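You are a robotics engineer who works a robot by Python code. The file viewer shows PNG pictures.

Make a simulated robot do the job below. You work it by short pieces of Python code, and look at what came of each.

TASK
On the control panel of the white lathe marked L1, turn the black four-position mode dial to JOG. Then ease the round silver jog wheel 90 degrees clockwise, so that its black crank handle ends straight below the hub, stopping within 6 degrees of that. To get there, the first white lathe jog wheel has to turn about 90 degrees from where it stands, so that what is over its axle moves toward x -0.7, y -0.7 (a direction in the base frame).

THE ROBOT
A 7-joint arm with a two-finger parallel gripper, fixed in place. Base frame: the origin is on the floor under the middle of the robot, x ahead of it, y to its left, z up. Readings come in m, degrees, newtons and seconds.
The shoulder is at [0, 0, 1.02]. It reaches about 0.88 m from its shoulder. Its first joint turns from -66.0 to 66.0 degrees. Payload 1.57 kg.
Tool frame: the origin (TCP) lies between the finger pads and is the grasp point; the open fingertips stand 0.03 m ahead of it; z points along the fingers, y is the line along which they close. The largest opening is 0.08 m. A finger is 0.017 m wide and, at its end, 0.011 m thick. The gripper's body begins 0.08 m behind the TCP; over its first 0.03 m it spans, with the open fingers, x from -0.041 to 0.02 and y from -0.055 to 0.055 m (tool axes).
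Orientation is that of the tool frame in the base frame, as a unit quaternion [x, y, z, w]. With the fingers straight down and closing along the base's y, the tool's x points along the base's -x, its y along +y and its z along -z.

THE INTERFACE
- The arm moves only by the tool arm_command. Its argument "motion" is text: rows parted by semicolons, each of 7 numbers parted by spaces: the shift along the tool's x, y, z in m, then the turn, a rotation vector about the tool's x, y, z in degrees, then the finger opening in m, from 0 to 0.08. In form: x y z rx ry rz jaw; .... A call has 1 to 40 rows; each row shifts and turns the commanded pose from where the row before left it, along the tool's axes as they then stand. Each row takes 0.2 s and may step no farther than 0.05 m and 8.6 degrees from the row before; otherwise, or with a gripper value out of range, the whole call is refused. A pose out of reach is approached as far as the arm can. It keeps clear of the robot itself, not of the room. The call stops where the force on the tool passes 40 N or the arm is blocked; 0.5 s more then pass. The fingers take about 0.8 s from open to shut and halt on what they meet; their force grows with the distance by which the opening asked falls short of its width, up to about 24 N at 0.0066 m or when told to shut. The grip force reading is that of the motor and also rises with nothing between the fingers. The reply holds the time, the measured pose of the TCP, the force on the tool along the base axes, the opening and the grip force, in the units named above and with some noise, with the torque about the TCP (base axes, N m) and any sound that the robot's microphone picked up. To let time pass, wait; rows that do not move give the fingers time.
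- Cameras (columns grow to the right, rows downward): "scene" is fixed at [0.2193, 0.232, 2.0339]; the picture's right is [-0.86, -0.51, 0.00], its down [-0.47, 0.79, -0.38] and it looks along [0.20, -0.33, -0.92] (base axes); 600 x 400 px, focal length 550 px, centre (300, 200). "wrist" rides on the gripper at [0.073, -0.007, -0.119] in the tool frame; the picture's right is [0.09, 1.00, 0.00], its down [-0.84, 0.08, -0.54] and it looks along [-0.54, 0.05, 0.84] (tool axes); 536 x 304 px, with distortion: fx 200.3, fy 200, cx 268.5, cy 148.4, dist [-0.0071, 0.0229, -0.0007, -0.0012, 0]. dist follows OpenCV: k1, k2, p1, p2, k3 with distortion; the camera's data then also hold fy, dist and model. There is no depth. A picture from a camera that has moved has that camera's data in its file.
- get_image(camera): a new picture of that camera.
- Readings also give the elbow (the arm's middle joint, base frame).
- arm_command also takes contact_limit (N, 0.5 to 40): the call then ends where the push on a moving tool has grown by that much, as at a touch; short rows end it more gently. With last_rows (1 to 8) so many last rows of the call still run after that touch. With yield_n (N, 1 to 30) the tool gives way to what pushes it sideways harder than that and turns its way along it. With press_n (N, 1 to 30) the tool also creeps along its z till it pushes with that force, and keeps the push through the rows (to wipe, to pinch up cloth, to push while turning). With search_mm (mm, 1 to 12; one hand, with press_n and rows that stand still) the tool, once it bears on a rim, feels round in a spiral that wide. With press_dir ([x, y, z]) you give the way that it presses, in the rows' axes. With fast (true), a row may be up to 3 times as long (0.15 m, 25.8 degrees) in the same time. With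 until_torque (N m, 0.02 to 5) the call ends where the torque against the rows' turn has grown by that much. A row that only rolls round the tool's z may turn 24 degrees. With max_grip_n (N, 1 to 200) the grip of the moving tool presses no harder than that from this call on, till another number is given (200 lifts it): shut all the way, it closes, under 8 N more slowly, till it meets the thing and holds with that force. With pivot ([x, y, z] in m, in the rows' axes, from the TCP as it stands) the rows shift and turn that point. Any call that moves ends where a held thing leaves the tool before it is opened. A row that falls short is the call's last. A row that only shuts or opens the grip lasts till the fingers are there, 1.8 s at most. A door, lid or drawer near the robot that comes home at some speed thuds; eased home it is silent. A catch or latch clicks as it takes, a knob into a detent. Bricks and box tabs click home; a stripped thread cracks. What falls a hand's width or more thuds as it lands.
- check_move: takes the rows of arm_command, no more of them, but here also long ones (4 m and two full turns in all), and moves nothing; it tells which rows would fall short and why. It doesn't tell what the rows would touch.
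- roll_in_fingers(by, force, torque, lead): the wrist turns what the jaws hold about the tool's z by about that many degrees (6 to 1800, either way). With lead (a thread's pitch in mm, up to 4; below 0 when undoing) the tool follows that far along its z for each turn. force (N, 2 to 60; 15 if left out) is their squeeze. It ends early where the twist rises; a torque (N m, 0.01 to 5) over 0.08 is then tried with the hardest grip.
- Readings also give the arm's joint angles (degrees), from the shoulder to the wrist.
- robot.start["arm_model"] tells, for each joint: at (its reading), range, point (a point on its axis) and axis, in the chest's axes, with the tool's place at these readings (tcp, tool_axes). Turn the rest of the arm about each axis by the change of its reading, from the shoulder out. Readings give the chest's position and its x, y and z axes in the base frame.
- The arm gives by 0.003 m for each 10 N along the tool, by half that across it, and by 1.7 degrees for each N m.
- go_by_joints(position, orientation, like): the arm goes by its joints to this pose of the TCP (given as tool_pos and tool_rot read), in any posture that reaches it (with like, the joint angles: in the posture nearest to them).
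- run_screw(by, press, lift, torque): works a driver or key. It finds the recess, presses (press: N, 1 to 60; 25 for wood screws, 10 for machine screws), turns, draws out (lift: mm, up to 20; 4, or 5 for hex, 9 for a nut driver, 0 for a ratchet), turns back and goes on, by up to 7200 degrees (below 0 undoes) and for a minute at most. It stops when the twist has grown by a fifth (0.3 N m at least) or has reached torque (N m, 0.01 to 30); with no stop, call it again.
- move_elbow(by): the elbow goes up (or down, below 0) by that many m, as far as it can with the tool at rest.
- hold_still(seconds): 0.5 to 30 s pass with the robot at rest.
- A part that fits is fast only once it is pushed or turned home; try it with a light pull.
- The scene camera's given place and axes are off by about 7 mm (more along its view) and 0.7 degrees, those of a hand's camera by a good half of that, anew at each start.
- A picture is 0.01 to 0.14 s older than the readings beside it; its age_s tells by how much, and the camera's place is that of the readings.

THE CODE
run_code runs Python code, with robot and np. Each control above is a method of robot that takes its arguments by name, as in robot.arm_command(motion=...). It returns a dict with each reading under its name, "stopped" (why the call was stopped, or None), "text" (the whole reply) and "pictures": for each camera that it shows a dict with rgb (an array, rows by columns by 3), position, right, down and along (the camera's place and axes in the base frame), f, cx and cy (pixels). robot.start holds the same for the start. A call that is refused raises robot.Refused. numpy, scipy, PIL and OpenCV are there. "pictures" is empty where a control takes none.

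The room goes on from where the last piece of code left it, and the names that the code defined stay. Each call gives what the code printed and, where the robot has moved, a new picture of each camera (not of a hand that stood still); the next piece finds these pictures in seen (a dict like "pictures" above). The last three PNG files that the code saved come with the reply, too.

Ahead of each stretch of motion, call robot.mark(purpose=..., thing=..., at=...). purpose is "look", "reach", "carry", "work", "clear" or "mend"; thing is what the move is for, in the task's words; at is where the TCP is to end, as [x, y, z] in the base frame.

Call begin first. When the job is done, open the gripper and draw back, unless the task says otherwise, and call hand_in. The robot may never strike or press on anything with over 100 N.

Request:
begin()

```text
The code runs in /workdir/runs/start0.
time_s: 0.0
tool_pos: [0.2652, 0.0054, 1.2398]
tool_rot: [0.001, 1.0, 0.0, 0.0]
contact_force: [0.0, 0.1, -0.4]
moment: [0.0, -0.04, -0.02]
finger_gap: 0.0799
grasp_force: 0.1
joint angles: [-1.2, -6.9, -0.8, 89.2, 0.0, 98.4, 1.2]
elbow: [-0.0183, 0.0029, 1.3895]
chest position: [-0.0, -0.0009, 1.0205]
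chest axes: [[1.0, 0.0, 0.0], [0.0, 1.0, 0.0], [0.0, 0.0, 1.0]]
at 0 s; pictures: scene, wrist
```

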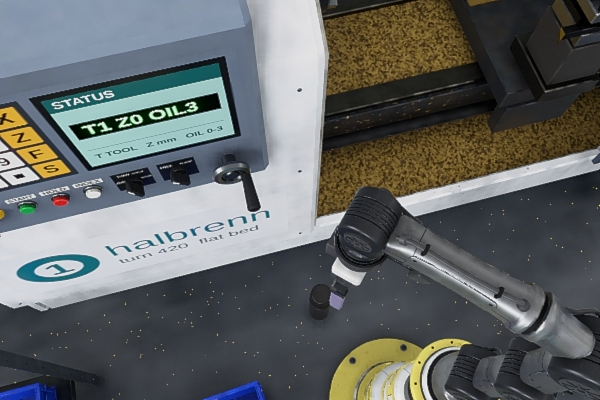

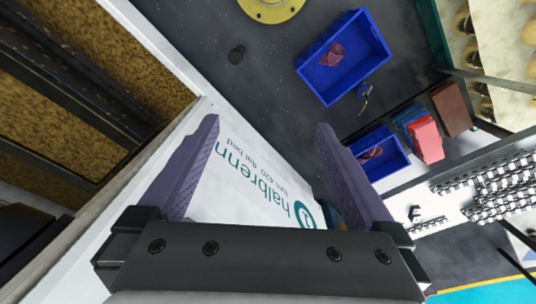

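```python
from PIL import Image
import cv2
s=robot.start
print(s.keys())
print(s['arm_model'])
for k,p in s['pictures'].items():
    print(k,{a:b for a,b in p.items() if a!='rgb'})
im=s['pictures']['scene']['rgb']
Image.fromarray(im[130:240,90:290]).resize((1400,770),Image.LANCZOS).save('a.png')
Image.fromarray(im).resize((1500,1000),Image.LANCZOS).save('b.png')
```

```text
dict_keys(['stopped', 'text', 'time_s', 'tool_pos', 'tool_rot', 'contact_force', 'moment', 'finger_gap', 'grasp_force', 'joint angles', 'elbow', 'chest position', 'chest axes', 'pictures', 'arm_model'])
{'at': [-1.17, -6.86, -0.83, 89.25, 0.0, 98.45, 1.16], 'range': [[-64.0, 64.0], [-84.0, 118.0], [-26.0, 95.0], [2.0, 147.0], [-164.0, 164.0], [-115.0, 115.0], [-172.0, 172.0]], 'point': [[0.0, 0.0, -0.118], [0.0, 0.0, 0.0], [-0.0221, -0.0004, 0.1835], [-0.0184, -0.0004, 0.3704], [0.0693, 0.0014, 0.4125], [0.2645, 0.0054, 0.4415], [0.2645, 0.0054, 0.3755]], 'axis': [[0.0, 0.0, -1.0], [-0.0204, 0.9998, 0.0], [-0.0204, 0.9998, 0.0], [-0.0204, 0.9998, 0.0], [0.9889, 0.0201, 0.147], [-0.0204, 0.9998, 0.0], [0.0, 0.0, -1.0]], 'slides': [False, False, False, False, False, False, False], 'tcp': [0.2646, 0.0054, 0.2205], 'tool_axes': [[-1.0, -0.0001, 0.0], [-0.0001, 1.0, 0.0], [0.0, 0.0, -1.0]]}
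scene {'position': array([0.2193, 0.232 , 2.0339]), 'right': array([-0.8588, -0.5122,  0.    ]), 'down': array([-0.473,  0.793, -0.384]), 'along': array([ 0.1967, -0.3298, -0.9233]), 'f': 549.5, 'cx': 300.0, 'cy': 200.0, 'age_s': 0.078}
wrist {'position': array([ 0.1919, -0.0016,  1.3603]), 'right': array([-9.320e-02,  9.956e-01, -3.000e-04]), 'down': array([0.8364, 0.0786, 0.5424]), 'along': array([ 0.5401,  0.0503, -0.8401]), 'f': 200.3, 'cx': 268.5, 'cy': 148.4, 'fy': 200.0, 'dist': array([-0.0071,  0.0229, -0.0007, -0.0012,  0.    ]), 'model': 'radial', 'age_s': 0.014}
at 0 s; pictures: a.png, b.png
```

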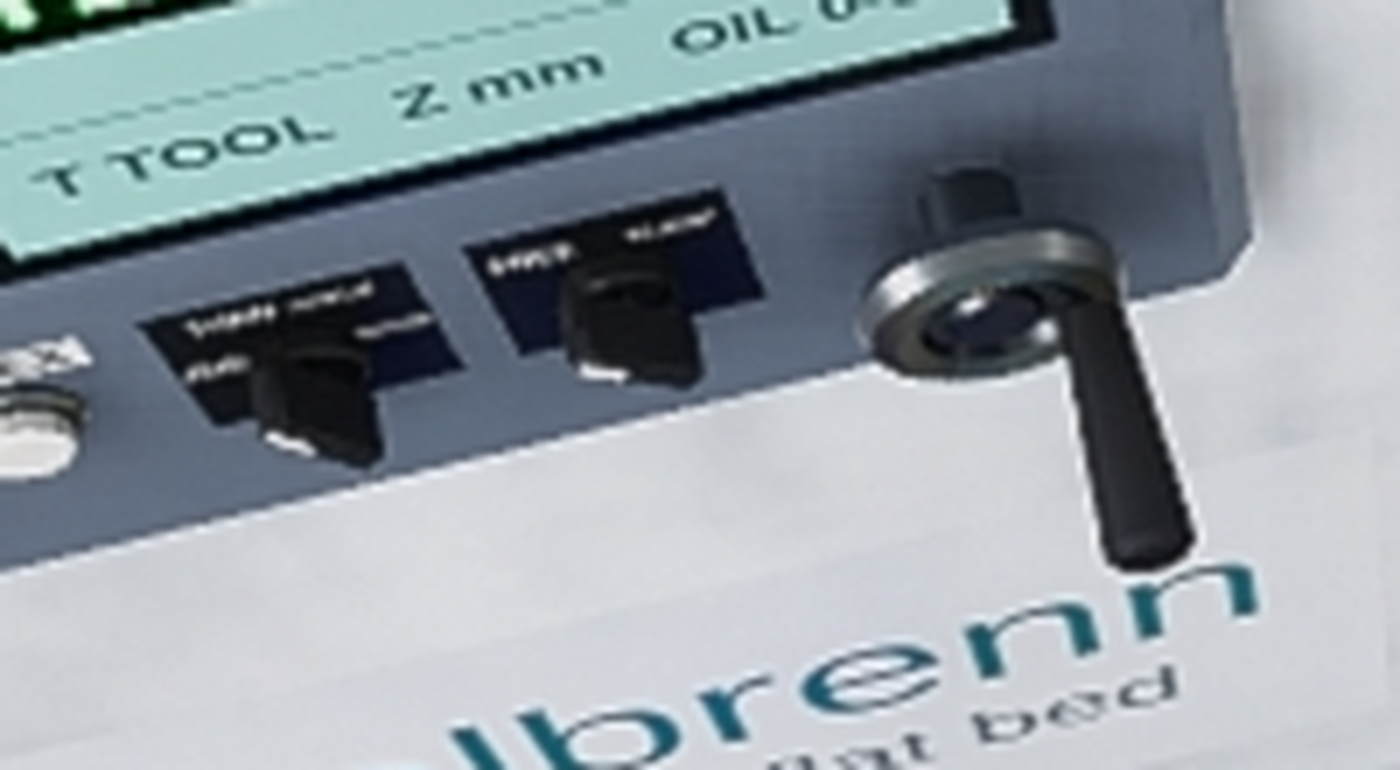

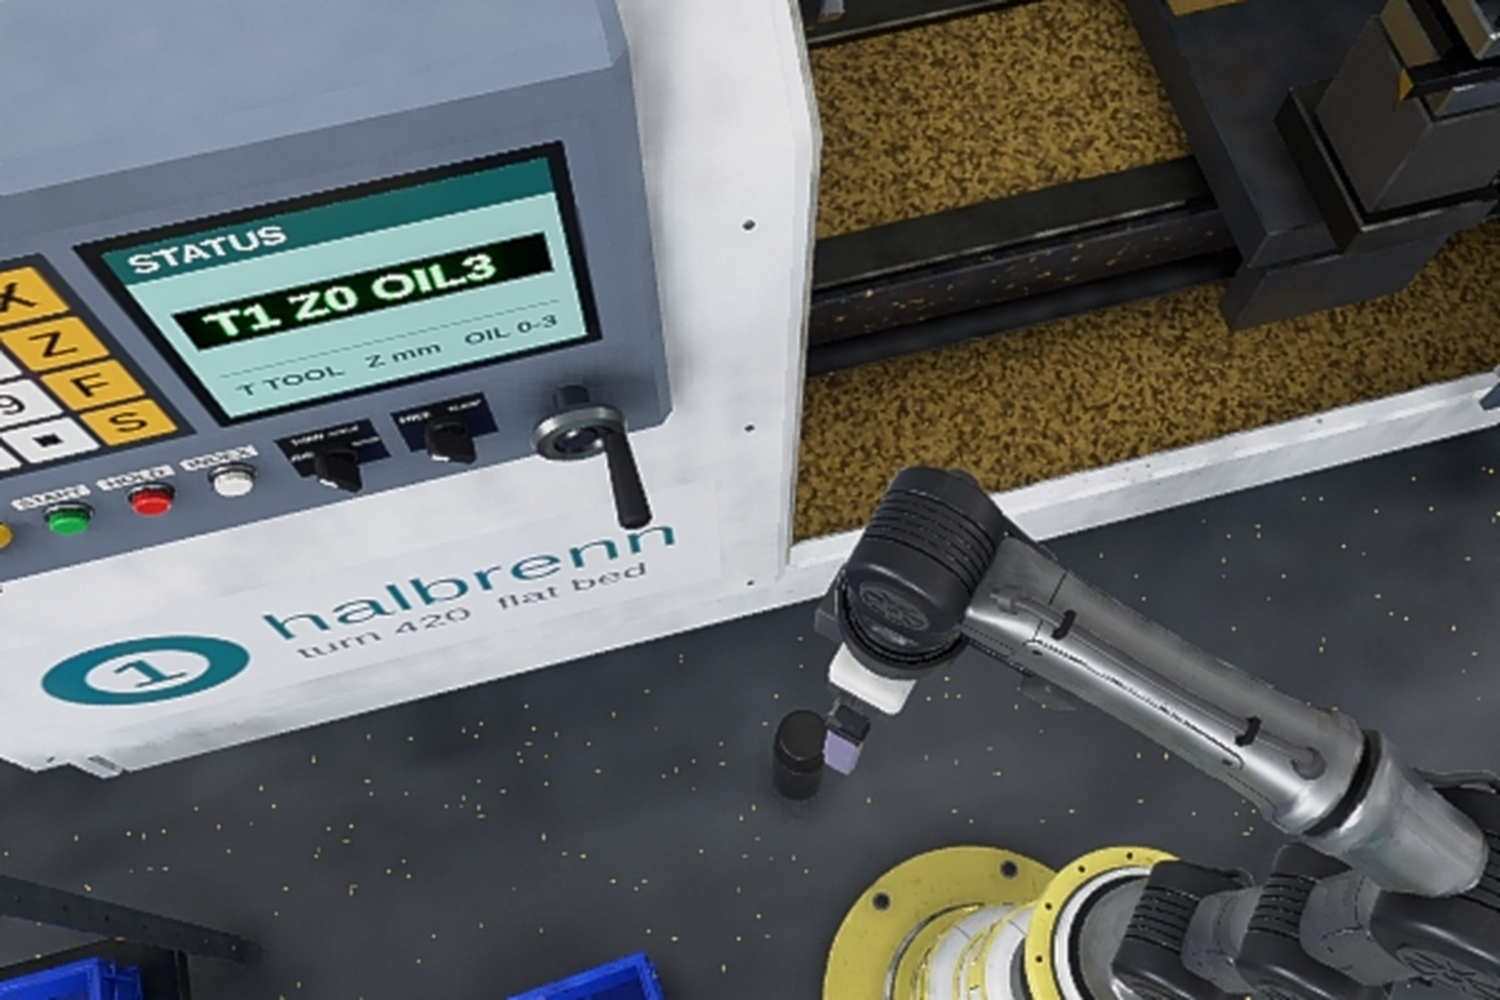

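```python
from scipy.spatial.transform import Rotation as Rot
def getim(cam,n=1):
    ps=[robot.get_image(camera=cam)['pictures'][cam] for i in range(n)]
    p=dict(ps[-1]); p['rgb']=np.mean([q['rgb'].astype(float) for q in ps],0).clip(0,255).astype(np.uint8)
    for k in ['position','right','down','along']:
        p[k]=np.mean([q[k] for q in ps],0)
    return p
def ray(p,u,v):
    if 'dist' in p:
        K=np.array([[p['f'],0,p['cx']],[0,p['fy'],p['cy']],[0,0,1]])
        x,y=cv2.undistortPoints(np.array([[[u,v]]],float),K,np.array(p['dist']))[0,0]
    else:
        x,y=(u-p['cx'])/p['f'],(v-p['cy'])/p['f']
    d=p['right']*x+p['down']*y+p['along']
    return np.array(p['position']),d/np.linalg.norm(d)
def proj(p,X):
    d=np.array(X)-p['position']; c=np.array([d@p['right'],d@p['down'],d@p['along']])
    if 'dist' in p:
        K=np.array([[p['f'],0,p['cx']],[0,p['fy'],p['cy']],[0,0,1]])
        return cv2.projectPoints(c[None],np.zeros(3),np.zeros(3),K,np.array(p['dist']))[0].ravel()
    return np.array([p['cx']+p['f']*c[0]/c[2],p['cy']+p['f']*c[1]/c[2]])
def tri(rs):
    A=sum(np.eye(3)-np.outer(d,d) for o,d in rs); b=sum((np.eye(3)-np.outer(d,d))@o for o,d in rs)
    X=np.linalg.solve(A,b)
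    return X,[np.linalg.norm(np.cross(X-o,d)) for o,d in rs]
def crop(p,x0,y0,x1,y1,k,name):
    Image.fromarray(p['rgb'][y0:y1,x0:x1]).resize(((x1-x0)*k,(y1-y0)*k),Image.BICUBIC).save(name)
np.set_printoptions(precision=4,suppress=True)
S0=getim('scene',8); W0=getim('wrist',6)
crop(S0,100,150,210,210,12,'a.png')
crop(W0,0,0,536,304,3,'b.png')
def hz(p,u,v,z):
    o,d=ray(p,u,v); return o+d*(z-o[2])/d[2]
for a,b in [((30,98),(226,56)),((88,172),(240,135)),((0,232),(262,170)),((50,309),(330,241)),((0,78),(245,27))]:
    d=hz(S0,*b,1)-hz(S0,*a,1); print(d/np.linalg.norm(d))
print(tri([ray(S0,58,268),ray(W0,305,216)]))
print(tri([ray(S0,317,219),ray(W0,200,97)]))
print(tri([ray(S0,320,294),ray(W0,235,57)]))
for z in [1.1,1.2,1.3,1.4]: print(hz(S0,134,179,z),hz(S0,228,158,z))
```

```text
[-0.6996 -0.7145  0.    ]
[-0.6886 -0.7252  0.    ]
[-0.6996 -0.7146  0.    ]
[-0.7065 -0.7077  0.    ]
[-0.701  -0.7132  0.    ]
(array([0.8776, 0.2216, 0.7999]), [np.float64(0.0031516572564413365), np.float64(0.0031516572564414445)])
(array([ 0.4403, -0.2215,  0.6828]), [np.float64(0.005281423882070811), np.float64(0.005281423882070876)])
(array([ 0.3763, -0.1625,  0.2026]), [np.float64(0.0007348156976587313), np.float64(0.0007348156976585833)])
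[0.7067 0.0209 1.1   ] [ 0.5801 -0.1057  1.1   ]
[0.6545 0.0435 1.2   ] [ 0.5415 -0.0696  1.2   ]
[0.6023 0.0661 1.3   ] [ 0.5028 -0.0334  1.3   ]
[0.5501 0.0887 1.4   ] [0.4642 0.0027 1.4   ]
at 0 s; pictures: a.png, b.png
```

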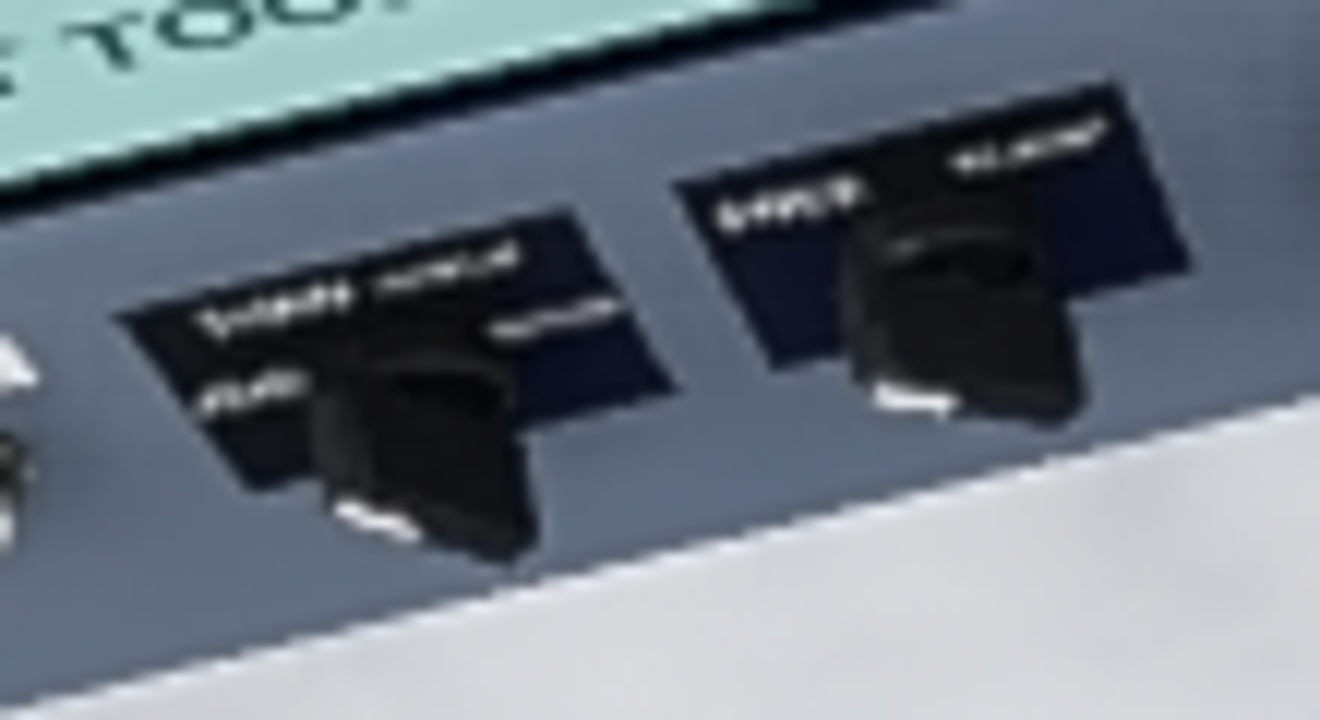

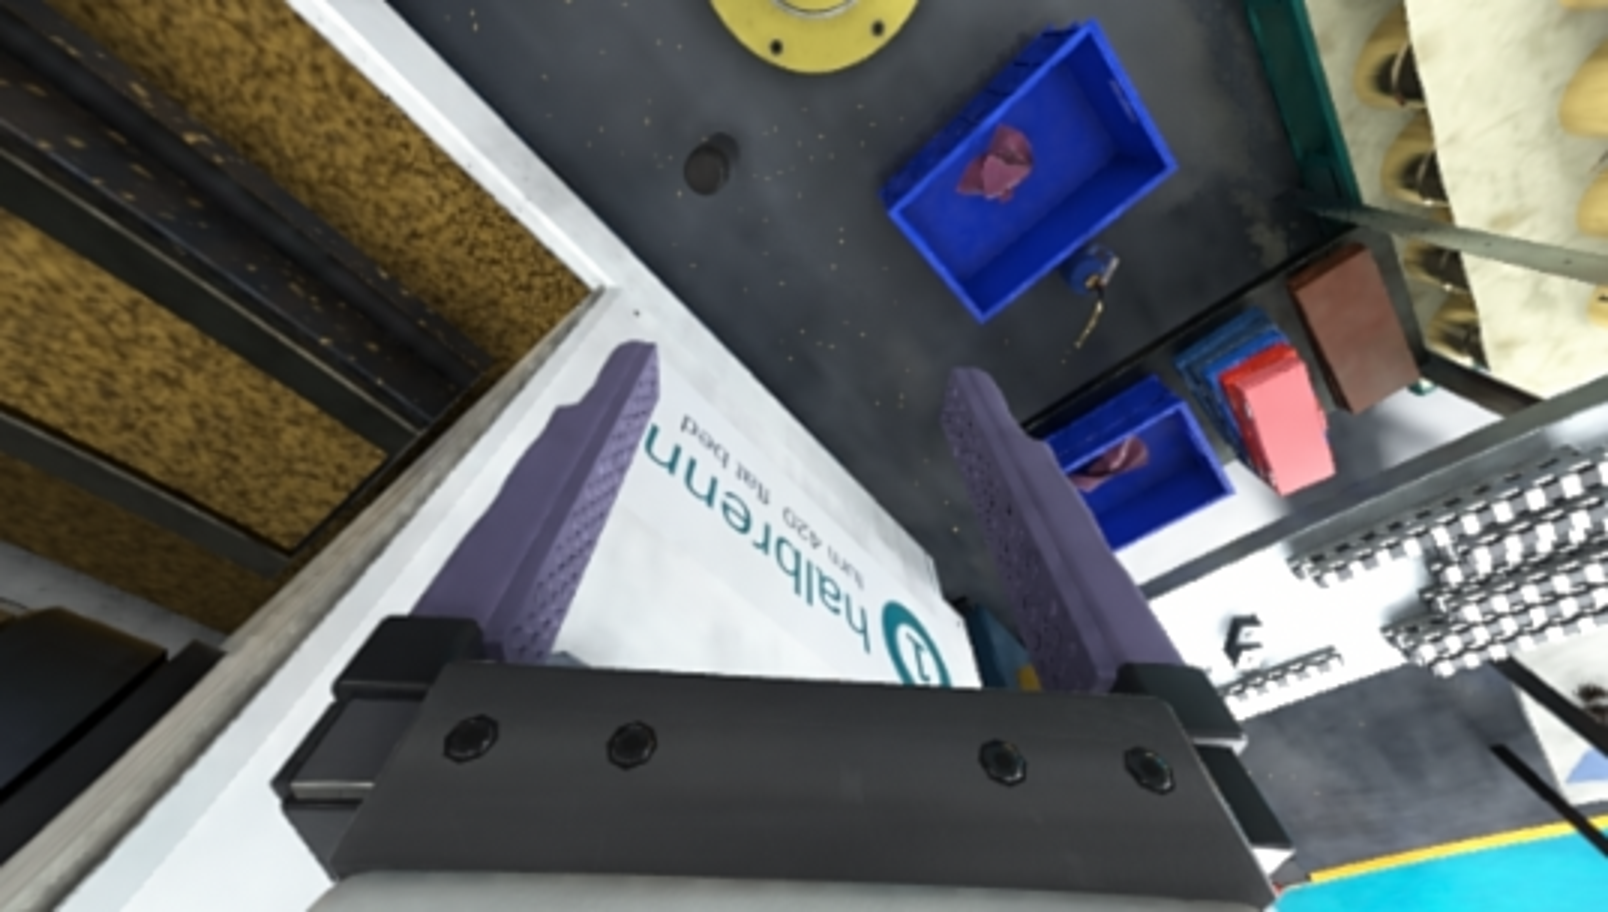

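```python
N=np.array([0.713,-0.701,0]);N/=np.linalg.norm(N); UP=np.array([0,0,1.]); RT=np.cross(N,UP)
def pl(p,u,v,d0):
    o,d=ray(p,u,v); return o+d*(d0-o@N)/(d@N)
def pc(X): return np.array([X@RT,X[2],X@N])
def bc(r,z,n): return RT*r+UP*z+N*n
crop(W0,160,190,240,240,12,'a.png')
crop(S0,190,0,340,230,5,'b.png')
print(RT, pc(pl(W0,188,218,0.47)))
for d0 in [0.3,0.33,0.36,0.39,0.42,0.47]:
    print(d0,pc(pl(W0,188,218,d0)),pc(pl(S0,266,167,d0)),pc(pl(S0,247,26,d0)),pc(pl(S0,134,179,d0)),pc(pl(S0,228,158,d0)))
```

```text
[-0.7011 -0.7131  0.    ] [-0.2824  1.1045  0.47  ]
0.3 [-0.2061  1.2355  0.3   ] [-0.2834  1.4084  0.3   ] [-0.284   1.6722  0.3   ] [-0.4373  1.4567  0.3   ] [-0.3267  1.455   0.3   ]
0.33 [-0.2196  1.2123  0.33  ] [-0.2799  1.3471  0.33  ] [-0.2805  1.6367  0.33  ] [-0.4489  1.4002  0.33  ] [-0.3274  1.3983  0.33  ]
0.36 [-0.2331  1.1892  0.36  ] [-0.2764  1.2859  0.36  ] [-0.2771  1.6013  0.36  ] [-0.4605  1.3436  0.36  ] [-0.3282  1.3416  0.36  ]
0.39 [-0.2465  1.1661  0.39  ] [-0.2729  1.2246  0.39  ] [-0.2736  1.5658  0.39  ] [-0.4721  1.2871  0.39  ] [-0.3289  1.2849  0.39  ]
0.42 [-0.26   1.143  0.42 ] [-0.2694  1.1633  0.42  ] [-0.2702  1.5304  0.42  ] [-0.4836  1.2306  0.42  ] [-0.3296  1.2282  0.42  ]
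0.47 [-0.2824  1.1045  0.47  ] [-0.2636  1.0612  0.47  ] [-0.2644  1.4714  0.47  ] [-0.5029  1.1363  0.47  ] [-0.3309  1.1337  0.47  ]
at 0 s; pictures: a.png, b.png
```

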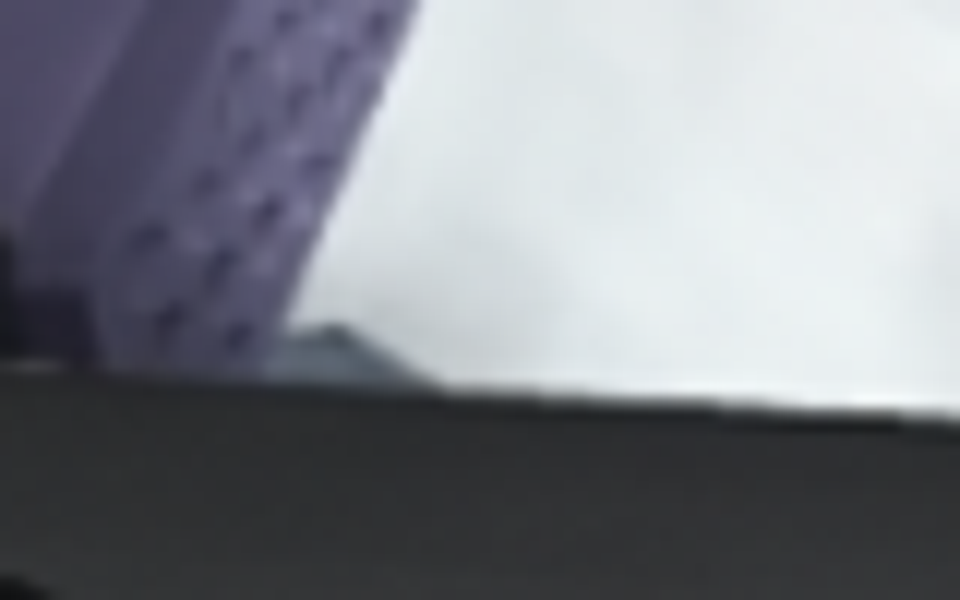

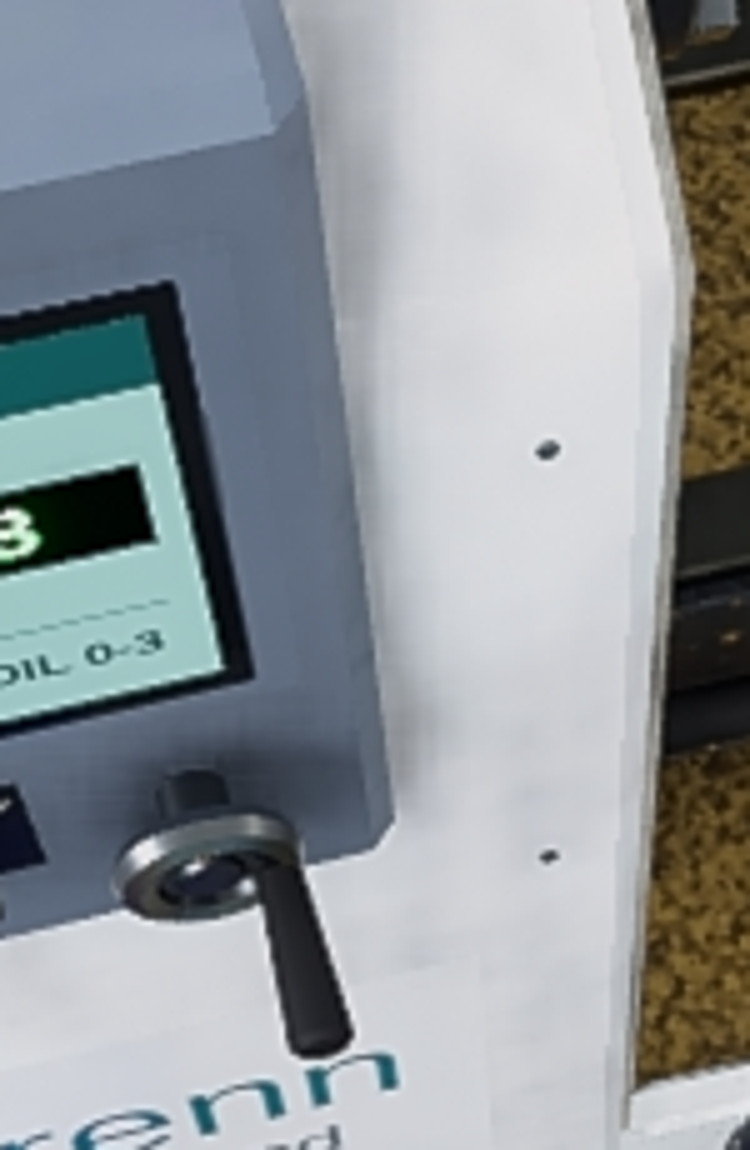

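```python
def projm(p,X):
    d=X-p['position']; c=np.stack([d@p['right'],d@p['down'],d@p['along']],-1)
    if 'dist' in p:
        K=np.array([[p['f'],0,p['cx']],[0,p['fy'],p['cy']],[0,0,1]])
        return cv2.projectPoints(c.reshape(-1,3),np.zeros(3),np.zeros(3),K,np.array(p['dist']))[0].reshape(c.shape[:-1]+(2,))
    return np.stack([p['cx']+p['f']*c[...,0]/c[...,2],p['cy']+p['f']*c[...,1]/c[...,2]],-1)
def rect(p,r0,r1,z0,z1,n,res,name=None):
    rr,zz=np.meshgrid(np.arange(r0,r1,res),np.arange(z1,z0,-res))
    X=rr[...,None]*RT+zz[...,None]*UP+n*N
    m=projm(p,X).astype(np.float32)
    im=cv2.remap(p['rgb'],m[...,0],m[...,1],cv2.INTER_CUBIC)
    if name: Image.fromarray(im).save(name)
    return im
rect(S0,-0.55,-0.27,1.1,1.26,0.44,0.0002,'a.png')
for uv in [(128,192.5),(135,194),(143,196.5),(254,207),(231,175)]: print(uv,pc(hz(S0,*uv,1.192)))
am=robot.start['arm_model']; CH=np.array(robot.start['chest position'])
def fk(q,allp=False):
    R=np.eye(3); t=np.zeros(3); pts=[]
    for i in range(7):
        a=np.array(am['axis'][i]); p=np.array(am['point'][i]); pts.append(R@p+t+CH)
        Ri=Rot.from_rotvec(a/np.linalg.norm(a)*np.radians(q[i]-am['at'][i])).as_matrix()
        t=t+R@(p-Ri@p); R=R@Ri
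    P=R@np.array(am['tcp'])+t+CH; Rt=R@np.array(am['tool_axes']).T
    return (P,Rt,pts) if allp else (P,Rt)
from scipy.optimize import least_squares
lo,hi=np.array(am['range']).T
def ik(P,R,q0):
    q0=np.clip(np.array(q0,float),lo+.1,hi-.1)
    def f(q):
        p,r=fk(q); return np.r_[(p-P)*100,Rot.from_matrix(r@R.T).as_rotvec()*30,(q-q0)*0.001]
    s=least_squares(f,q0,bounds=(lo,hi)); return s.x,np.linalg.norm(s.fun[:6])
def ori(a):  # tool z into the panel, tool x at clock angle a (clockwise from up)
    a=np.radians(a); x=UP*np.cos(a)+RT*np.sin(a); return np.stack([x,np.cross(N,x),N],1)
for P in [bc(-0.49,1.195,0.30),bc(-0.49,1.195,0.39),bc(-0.31,1.19,0.33)]:
    print(P)
    for a in [-60,-20,0,30,70,90,120,160,200,250]:
        q,e=ik(P,ori(a),[-30,0,0,90,-90,85,a-90]); print(a,q.round(0),round(e,3))
```

```text
(128, 192.5) [-0.5047  1.192   0.4183]
(135, 194) [-0.4938  1.192   0.4126]
(143, 196.5) [-0.4816  1.192   0.4047]
(254, 207) [-0.3071  1.192   0.3396]
(231, 175) [-0.3318  1.192   0.4063]
[0.5575 0.1391 1.195 ]
-60 [ -36.   29.   10.   79.  -94.   82. -121.] 0.0
-20 [-36.  29.  10.  79. -94.  82. -81.] 0.0
0 [-36.  29.  10.  79. -94.  82. -61.] 0.0
30 [-36.  29.  10.  79. -94.  82. -31.] 0.0
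70 [-36.  29.  10.  79. -94.  82.   9.] 0.0
90 [-36.  29.  10.  79. -94.  82.  29.] 0.0
120 [-36.  29.  10.  79. -94.  82.  59.] 0.0
160 [-36.  29.  10.  79. -94.  82.  99.] 0.0
200 [-36.  29.  10.  79. -94.  82. 139.] 0.0
250 [-36.   7.  68.  28. -92.  81. 172.] 0.001
[0.6216 0.076  1.195 ]
-60 [ -27.   33.    9.   74.  -98.   73. -123.] 0.0
-20 [-27.  33.   9.  74. -98.  73. -83.] 0.0
0 [-27.  33.   9.  74. -98.  73. -63.] 0.0
30 [-27.  33.   9.  74. -98.  73. -33.] 0.0
70 [-27.  33.   9.  74. -98.  73.   7.] 0.0
90 [-27.  33.   9.  74. -98.  73.  27.] 0.0
120 [-27.  33.   9.  74. -98.  73.  57.] 0.0
160 [-27.  33.   9.  74. -98.  73.  97.] 0.0
200 [-27.  33.   9.  74. -98.  73. 137.] 0.0
250 [-27.  13.  60.  28. -94.  71. 172.] 0.001
[ 0.4527 -0.0103  1.19  ]
-60 [ -26.    0.   21.  111. -103.   76. -106.] 0.0
-20 [ -26.    0.   21.  111. -103.   76.  -66.] 0.0
0 [ -26.    0.   21.  111. -103.   76.  -46.] 0.0
30 [ -26.    0.   21.  111. -103.   76.  -16.] 0.0
70 [ -26.    0.   21.  111. -103.   76.   24.] 0.0
90 [ -26.    0.   21.  111. -103.   76.   44.] 0.0
120 [ -26.    0.   21.  111. -103.   76.   74.] 0.0
160 [ -26.    0.   21.  111. -103.   76.  114.] 0.0
200 [ -26.    0.   21.  111. -103.   76.  154.] 0.0
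250 [-26. -41.  95.  50. -93.  71. 172.] 1.579
at 0 s; pictures: a.png
```

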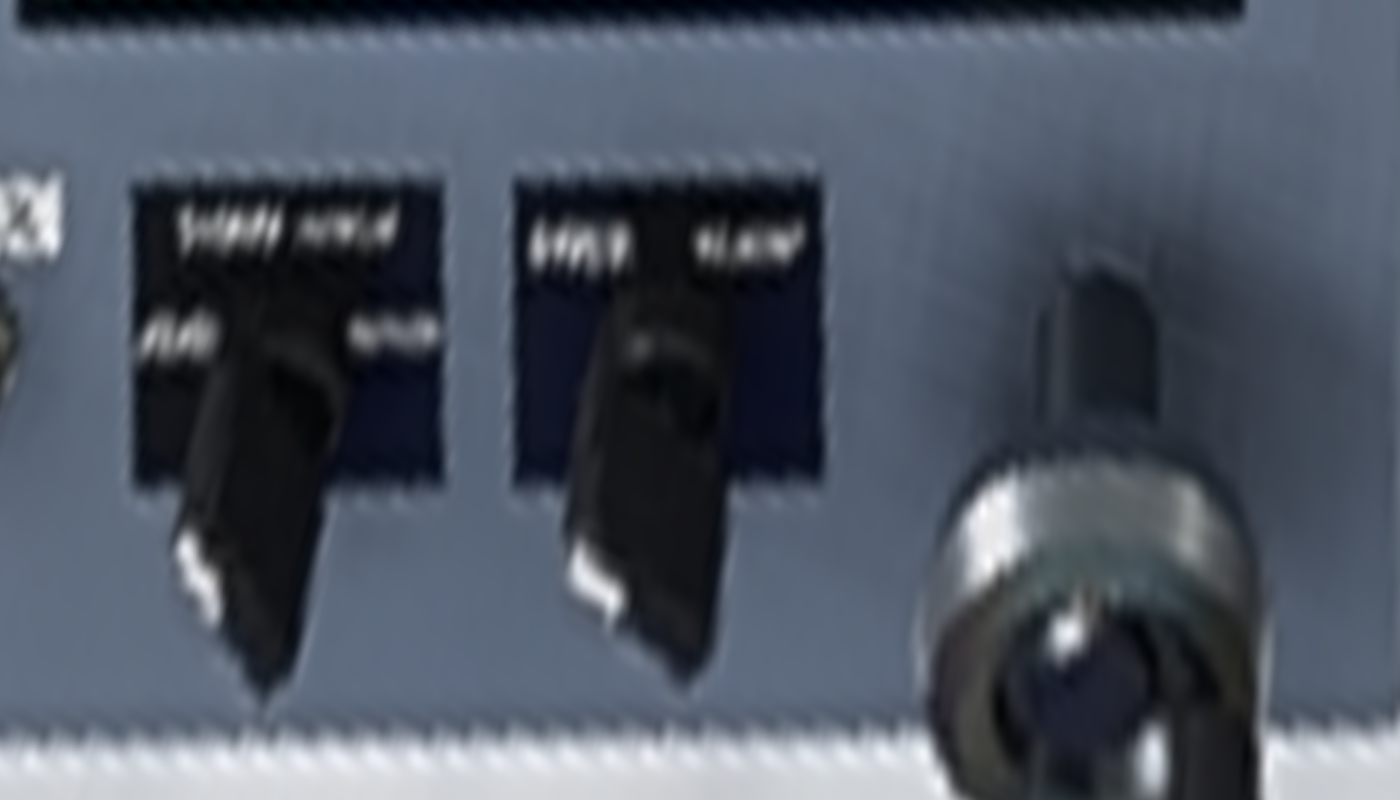

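```python
CP=np.array(robot.start['tool_pos']); CR=Rot.from_quat(robot.start['tool_rot']).as_matrix(); CJ=0.08
def rows_from(poses,P0,R0):
    out=[];P,R=P0,R0
    for p,r,j in poses:
        d=R.T@(p-P); rv=np.degrees(Rot.from_matrix(R.T@r).as_rotvec())
        out.append(' '.join('%.5f'%v for v in [*d,*rv,j])); P,R=p,r
    return '; '.join(out)
def ease(n):
    w=np.minimum(1,np.minimum(np.arange(n)+1,n-np.arange(n))/3.0); return np.cumsum(w)/w.sum()
def line(P0,R0,J0,P1,R1,J1,step=0.03,astep=7.5):
    rv=Rot.from_matrix(R0.T@R1).as_rotvec(); L=np.linalg.norm(P1-P0); A=np.degrees(np.linalg.norm(rv))
    for n in range(1,41):
        s=ease(n); m=np.diff(np.r_[0,s]).max()
        if m*L<=step and m*A<=astep: break
    return [(P0+(P1-P0)*t,R0@Rot.from_rotvec(rv*t).as_matrix(),J1) for t in s]
def show(r):
    R=Rot.from_quat(r['tool_rot']).as_matrix()
    print('stopped',r['stopped'],'pc',pc(np.array(r['tool_pos'])),'z',pc(R[:,2]),'a',np.degrees(np.arctan2(R[:,0]@RT,R[2,0])).round(1)); print(r['text'])
def run(poses,**kw):
    global CP,CR,CJ,last
    r=robot.arm_command(motion=rows_from(poses,CP,CR),**kw); last=r
    CP,CR,CJ=poses[-1]
    if r['stopped']: CP=np.array(r['tool_pos']); CR=Rot.from_quat(r['tool_rot']).as_matrix()
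    show(r); return r
P1=bc(-0.492,1.193,0.29)
ps=line(CP,CR,CJ,P1,ori(-25),0.045)
q=np.array(am['at'])
for p,r,j in ps:
    q,e=ik(p,r,q); print(q.round(0),round(e,2),pc(p),pc(p+r@np.array([0.073,0,-0.119])))
print(robot.check_move(motion=rows_from(ps,CP,CR))['text'])
```

```text
[-3. -6. -1. 88. -1. 99.  1.] 0.0 [-0.1942  1.2391  0.1868] [-0.1451  1.3593  0.1356]
[ -6.  -3.  -1.  86.  -4. 101.   0.] 0.0 [-0.2029  1.2378  0.1899] [-0.158   1.3602  0.1401]
[-10.   0.  -1.  83.  -8. 103.  -2.] 0.0 [-0.2161  1.2357  0.1944] [-0.1778  1.3612  0.1465]
[-13.   4.  -1.  81. -12. 106.  -4.] 0.0 [-0.2292  1.2337  0.199 ] [-0.198   1.3615  0.1522]
[-16.   8.  -1.  78. -16. 108.  -7.] 0.0 [-0.2423  1.2317  0.2035] [-0.2184  1.3612  0.1573]
[-19.  11.  -1.  75. -20. 110. -11.] 0.0 [-0.2555  1.2296  0.2081] [-0.239   1.3602  0.1616]
[-22.  14.  -1.  73. -25. 112. -15.] 0.0 [-0.2686  1.2276  0.2126] [-0.2596  1.3586  0.1653]
[-24.  17.  -1.  71. -29. 114. -20.] 0.0 [-0.2818  1.2256  0.2172] [-0.2801  1.3563  0.1684]
[-26.  24.  -9.  74. -33. 115. -24.] 0.03 [-0.2949  1.2235  0.2217] [-0.3004  1.3534  0.1708]
[-28.  27.  -9.  73. -38. 115. -29.] 0.3 [-0.308   1.2215  0.2263] [-0.3203  1.3498  0.1726]
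[-30.  29.  -9.  73. -42. 115. -34.] 0.4 [-0.3212  1.2195  0.2308] [-0.3398  1.3455  0.1738]
[-31.  31.  -9.  72. -47. 115. -39.] 0.32 [-0.3343  1.2174  0.2354] [-0.3588  1.3407  0.1746]
[-33.  34.  -9.  71. -51. 115. -44.] 0.04 [-0.3475  1.2154  0.2399] [-0.3771  1.3353  0.1749]
[-34.  35.  -8.  71. -56. 114. -49.] 0.0 [-0.3606  1.2133  0.2445] [-0.3948  1.3294  0.1748]
[-35.  36.  -8.  71. -60. 112. -53.] 0.0 [-0.3737  1.2113  0.249 ] [-0.4116  1.3231  0.1744]
[-36.  37.  -7.  72. -64. 110. -58.] 0.0 [-0.3869  1.2093  0.2536] [-0.4276  1.3164  0.1738]
[-37.  37.  -6.  73. -68. 108. -62.] 0.0 [-0.4     1.2072  0.2581] [-0.4427  1.3094  0.1731]
[-38.  37.  -5.  75. -72. 105. -66.] 0.0 [-0.4132  1.2052  0.2627] [-0.4569  1.3022  0.1723]
[-38.  37.  -4.  76. -75. 102. -69.] 0.0 [-0.4263  1.2032  0.2672] [-0.4702  1.2949  0.1716]
[-38.  37.  -4.  78. -79.  99. -73.] 0.0 [-0.4394  1.2011  0.2718] [-0.4825  1.2875  0.1709]
[-38.  36.  -3.  80. -83.  95. -76.] 0.0 [-0.4526  1.1991  0.2763] [-0.4939  1.2801  0.1704]
[-38.  36.  -2.  82. -86.  91. -79.] 0.0 [-0.4657  1.1971  0.2809] [-0.5044  1.2729  0.1703]
[-38.  35.  -2.  84. -90.  87. -82.] 0.0 [-0.4789  1.195   0.2854] [-0.514   1.2659  0.1704]
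[-38.  35.  -1.  85. -93.  85. -84.] 0.0 [-0.4876  1.1937  0.2885] [-0.52    1.2614  0.1708]
[-38.  35.  -1.  86. -94.  83. -85.] 0.0 [-0.492  1.193  0.29 ] [-0.5229  1.2592  0.171 ]
would fall short: row 11 (row 11: joint 6 at its end (1 is at the shoulder); short by 0.008 m and 4.0 degrees; another posture of the arm reaches the last pose)
at 0 s; pictures: scene, wrist
```

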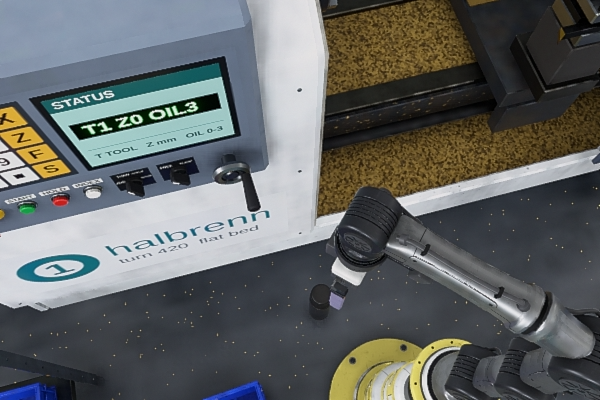

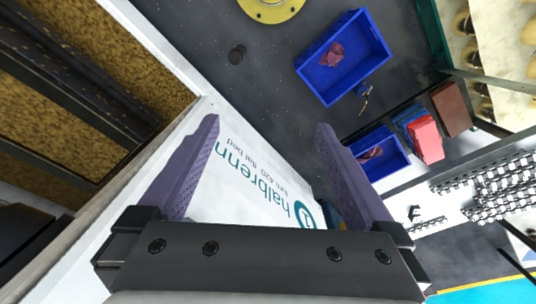

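```python
q0=np.array(am['at']); q1,e=ik(P1,ori(-25),[-38,33,3,83,-94,83,-85])
for n in range(20,41):
    ps=[(CP+(P1-CP)*t,fk(q0+(q1-q0)*t)[1],0.045) for t in ease(n)]
    ps[-1]=(P1,ori(-25),0.045)
    Rs=[CR]+[p[1] for p in ps]
    if max(np.degrees(Rot.from_matrix(a.T@b).magnitude()) for a,b in zip(Rs,Rs[1:]))<8.3: break
q=q0
for p,r,j in ps:
    q,e=ik(p,r,q); print(q.round(0),round(e,2),pc(p),pc(p+r@np.array([0.073,0,-0.119])))
print(n,robot.check_move(motion=rows_from(ps,CP,CR))['text'])
```

```text
[-3. -6. -1. 89. -1. 98.  1.] 0.0 [-0.1944  1.2391  0.1869] [-0.1442  1.3585  0.1347]
[-6. -4. -1. 87. -4. 99.  0.] 0.0 [-0.2035  1.2377  0.1901] [-0.1555  1.3579  0.1377]
[-10.  -2.  -1.  85.  -8. 100.  -2.] 0.0 [-0.2173  1.2355  0.1948] [-0.1726  1.3569  0.1422]
[-14.   1.  -0.  83. -12. 101.  -4.] 0.0 [-0.231   1.2334  0.1996] [-0.1899  1.3559  0.1467]
[-17.   4.  -0.  81. -16. 102.  -7.] 0.0 [-0.2447  1.2313  0.2044] [-0.2074  1.3549  0.1512]
[-20.   6.  -0.  79. -20. 103. -10.] 0.0 [-0.2585  1.2292  0.2091] [-0.2252  1.3537  0.1556]
[-22.   9.   0.  78. -24. 104. -14.] 0.0 [-0.2722  1.227   0.2139] [-0.2433  1.3524  0.1598]
[-25.  12.   0.  76. -28. 104. -19.] 0.0 [-0.2859  1.2249  0.2186] [-0.2616  1.3509  0.1637]
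[-27.  14.   0.  75. -33. 105. -23.] 0.0 [-0.2997  1.2228  0.2234] [-0.2802  1.3492  0.1674]
[-29.  17.   1.  73. -37. 105. -28.] 0.0 [-0.3134  1.2207  0.2281] [-0.2991  1.3471  0.1706]
[-30.  19.   1.  73. -41. 105. -33.] 0.0 [-0.3272  1.2185  0.2329] [-0.3182  1.3445  0.1735]
[-32.  21.   1.  72. -45. 104. -38.] 0.0 [-0.3409  1.2164  0.2377] [-0.3374  1.3415  0.1758]
[-33.  22.   1.  71. -49. 104. -43.] 0.0 [-0.3546  1.2143  0.2424] [-0.3566  1.3379  0.1776]
[-35.  24.   2.  71. -53. 103. -48.] 0.0 [-0.3684  1.2121  0.2472] [-0.3758  1.3336  0.1788]
[-36.  25.   2.  72. -57. 101. -53.] 0.0 [-0.3821  1.21    0.2519] [-0.3947  1.3287  0.1795]
[-37.  27.   3.  72. -61. 100. -58.] 0.0 [-0.3958  1.2079  0.2567] [-0.4134  1.3229  0.1796]
[-37.  28.   3.  73. -66.  98. -63.] 0.0 [-0.4096  1.2058  0.2615] [-0.4316  1.3164  0.1791]
[-38.  28.   4.  74. -70.  96. -67.] 0.0 [-0.4233  1.2036  0.2662] [-0.4491  1.3089  0.1783]
[-38.  29.   5.  75. -74.  93. -72.] 0.0 [-0.4371  1.2015  0.271 ] [-0.4659  1.3007  0.177 ]
[-38.  29.   6.  76. -79.  91. -76.] 0.0 [-0.4508  1.1994  0.2757] [-0.4818  1.2915  0.1755]
[-38.  30.   6.  78. -84.  88. -79.] 0.0 [-0.4645  1.1973  0.2805] [-0.4967  1.2815  0.1739]
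[-38.  30.   7.  79. -89.  86. -83.] 0.0 [-0.4783  1.1951  0.2852] [-0.5104  1.2707  0.1723]
[-38.  30.   8.  80. -92.  84. -85.] 0.0 [-0.4874  1.1937  0.2884] [-0.5188  1.2631  0.1714]
[-38.  30.   8.  81. -94.  83. -86.] 0.0 [-0.492  1.193  0.29 ] [-0.5229  1.2592  0.171 ]
24 every row is in reach
at 0 s; pictures: scene, wrist
```

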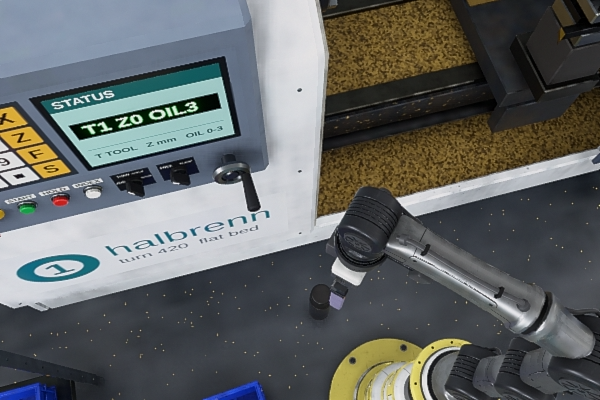

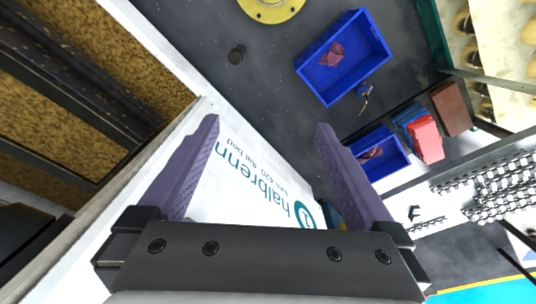

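```python
robot.mark(purpose='reach',thing='black four-position mode dial',at=P1.tolist())
r=run(ps)
W1=getim('wrist',6); S1=getim('scene',4)
crop(W1,120,0,440,180,5,'a.png')
```

```text
stopped None pc [-0.4914  1.1937  0.2879] z [-0.005   0.0016  1.    ] a -25.2
time_s: 5.2
tool_pos: [0.5498, 0.1486, 1.1937]
tool_rot: [0.697, -0.117, 0.582, 0.403]
contact_force: [0.4, 0.3, 0.8]
moment: [0.03, 0.01, 0.02]
finger_gap: 0.0452
grasp_force: 0.1
joint angles: [-37.6, 29.2, 9.2, 80.5, -94.0, 83.0, -86.0]
elbow: [0.1805, 0.1378, 1.3076]
joints allow a turn about the tool's z of: [260.0, -80.0]
chest position: [-0.0, -0.0009, 1.0205]
chest axes: [[1.0, 0.0, 0.0], [0.0, 1.0, 0.0], [0.0, 0.0, 1.0]]
at 5 s; pictures: scene, wrist, a.png
```

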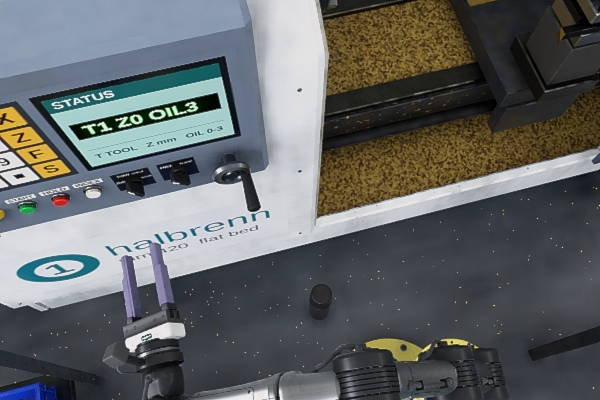

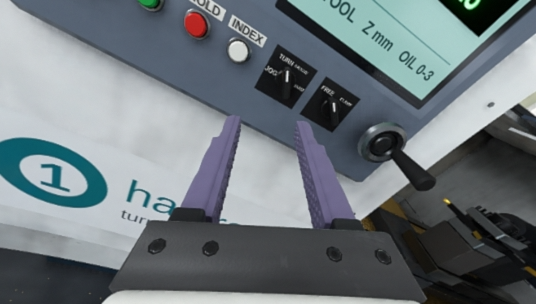

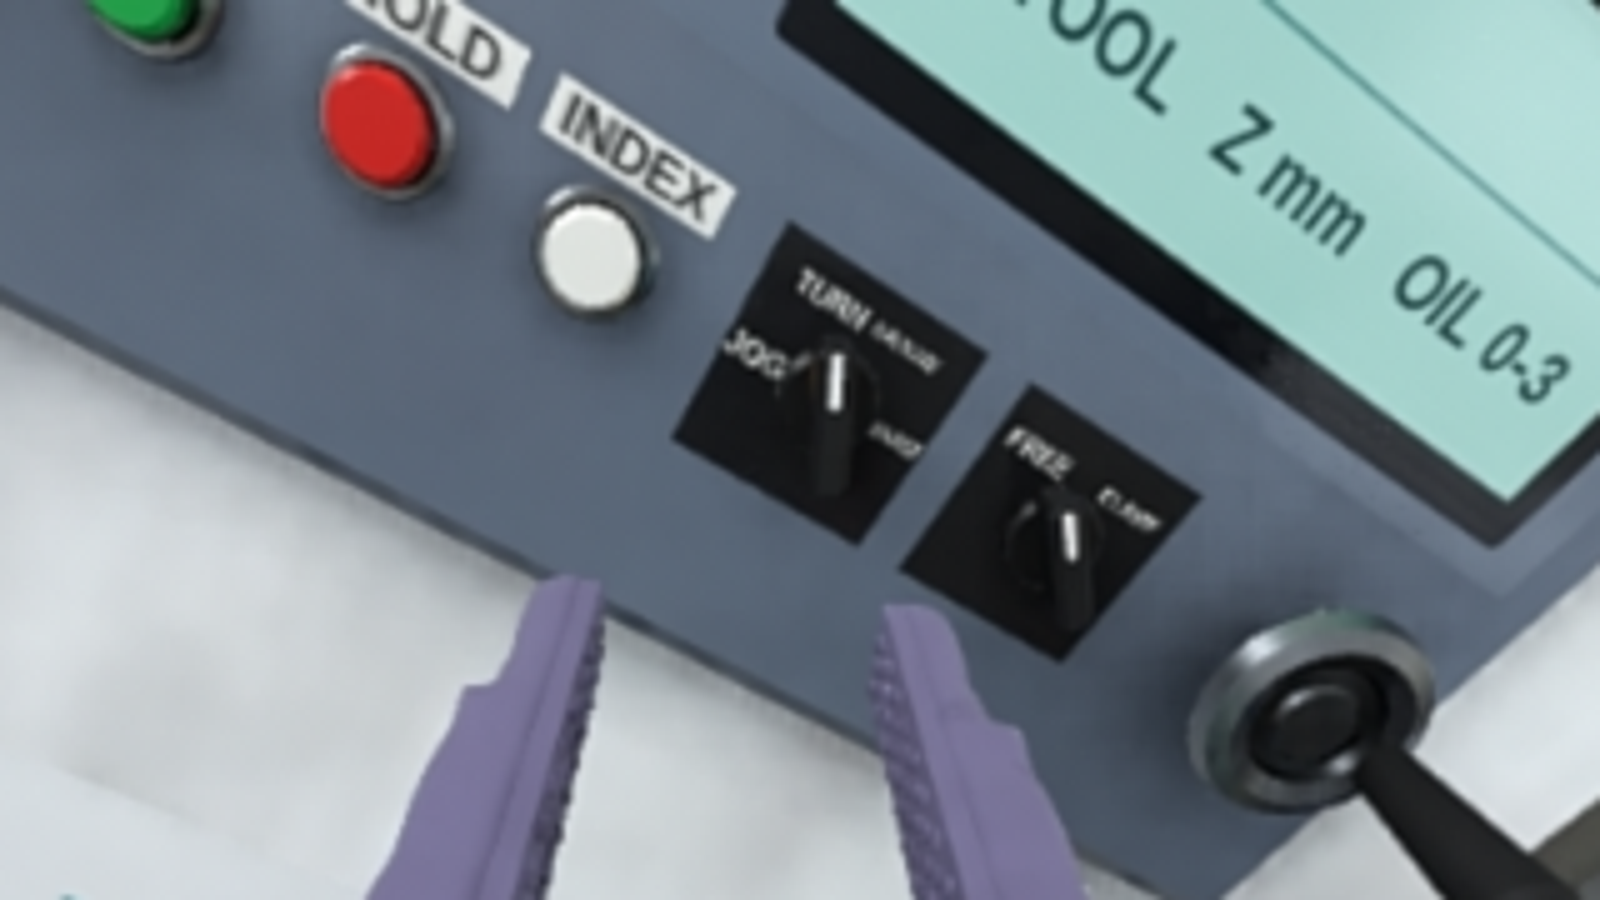

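```python
def cw(X,Y,x0,y0,k): return (x0+X/k-0.5,y0+Y/k-0.5)
wp=[(790,222),(988,354),(858,547),(671,437),(1031,382),(1202,496),(1061,663),(898,569),(836,353),(835,410),(1069,513),(1073,560)]
sp=[(112,316),(572,207),(680,390),(250,492),(670,184),(1114,80),(1194,270),(776,372),(338,508),(418,533),(876,394),(955,405)]
wp1=[cw(*w,120,0,5) for w in wp]; sp0=[cw(*s,100,150,12) for s in sp]
for w,s_ in zip(wp1,sp0):
    X,e=tri([ray(W1,*w),ray(S0,*s_)]); print(pc(X),np.round(e,4))
rect(W1,-0.55,-0.27,1.12,1.26,0.44,0.0002,'a.png')
crop(S1,100,230,200,350,9,'b.png')
crop(W1,345,110,445,200,12,'c.png')
P=np.array(last['tool_pos']);R=Rot.from_quat(last['tool_rot']).as_matrix()
for y in [-0.0226,0.0226]:
    for x in [-0.006,0.006]:
        X=P+R@np.array([x,y,0.03]); print(x,y,(proj(S1,X)+.5-[100,230])*9,(proj(W1,X)+.5-[120,0])*5)
```

```text
[-0.5136  1.244   0.4272] [0.0049 0.0049]
[-0.4548  1.2436  0.4279] [0.0029 0.0029]
[-0.4546  1.1865  0.4269] [0.0027 0.0027]
[-0.5134  1.1874  0.4262] [0.0042 0.0042]
[-0.4417  1.2438  0.4277] [0.0029 0.0029]
[-0.3829  1.2436  0.4285] [0.0018 0.0018]
[-0.3824  1.1862  0.4276] [0.0014 0.0014]
[-0.4414  1.1868  0.4262] [0.0023 0.0023]
[-0.493   1.229   0.3995] [0.004 0.004]
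[-0.486   1.2187  0.3984] [0.0033 0.0033]
[-0.4236  1.2262  0.3995] [0.0018 0.0018]
[-0.4149  1.2175  0.3996] [0.0017 0.0017]
-0.006 -0.0226 [327.974  197.2383] [608.3686 658.2638]
0.006 -0.0226 [282.6536 186.2791] [609.6904 591.9699]
-0.006 0.0226 [527.6203 108.1067] [877.498  679.8948]
0.006 0.0226 [484.01   95.891] [889.565  615.4529]
at 5 s; pictures: a.png, b.png, c.png
```

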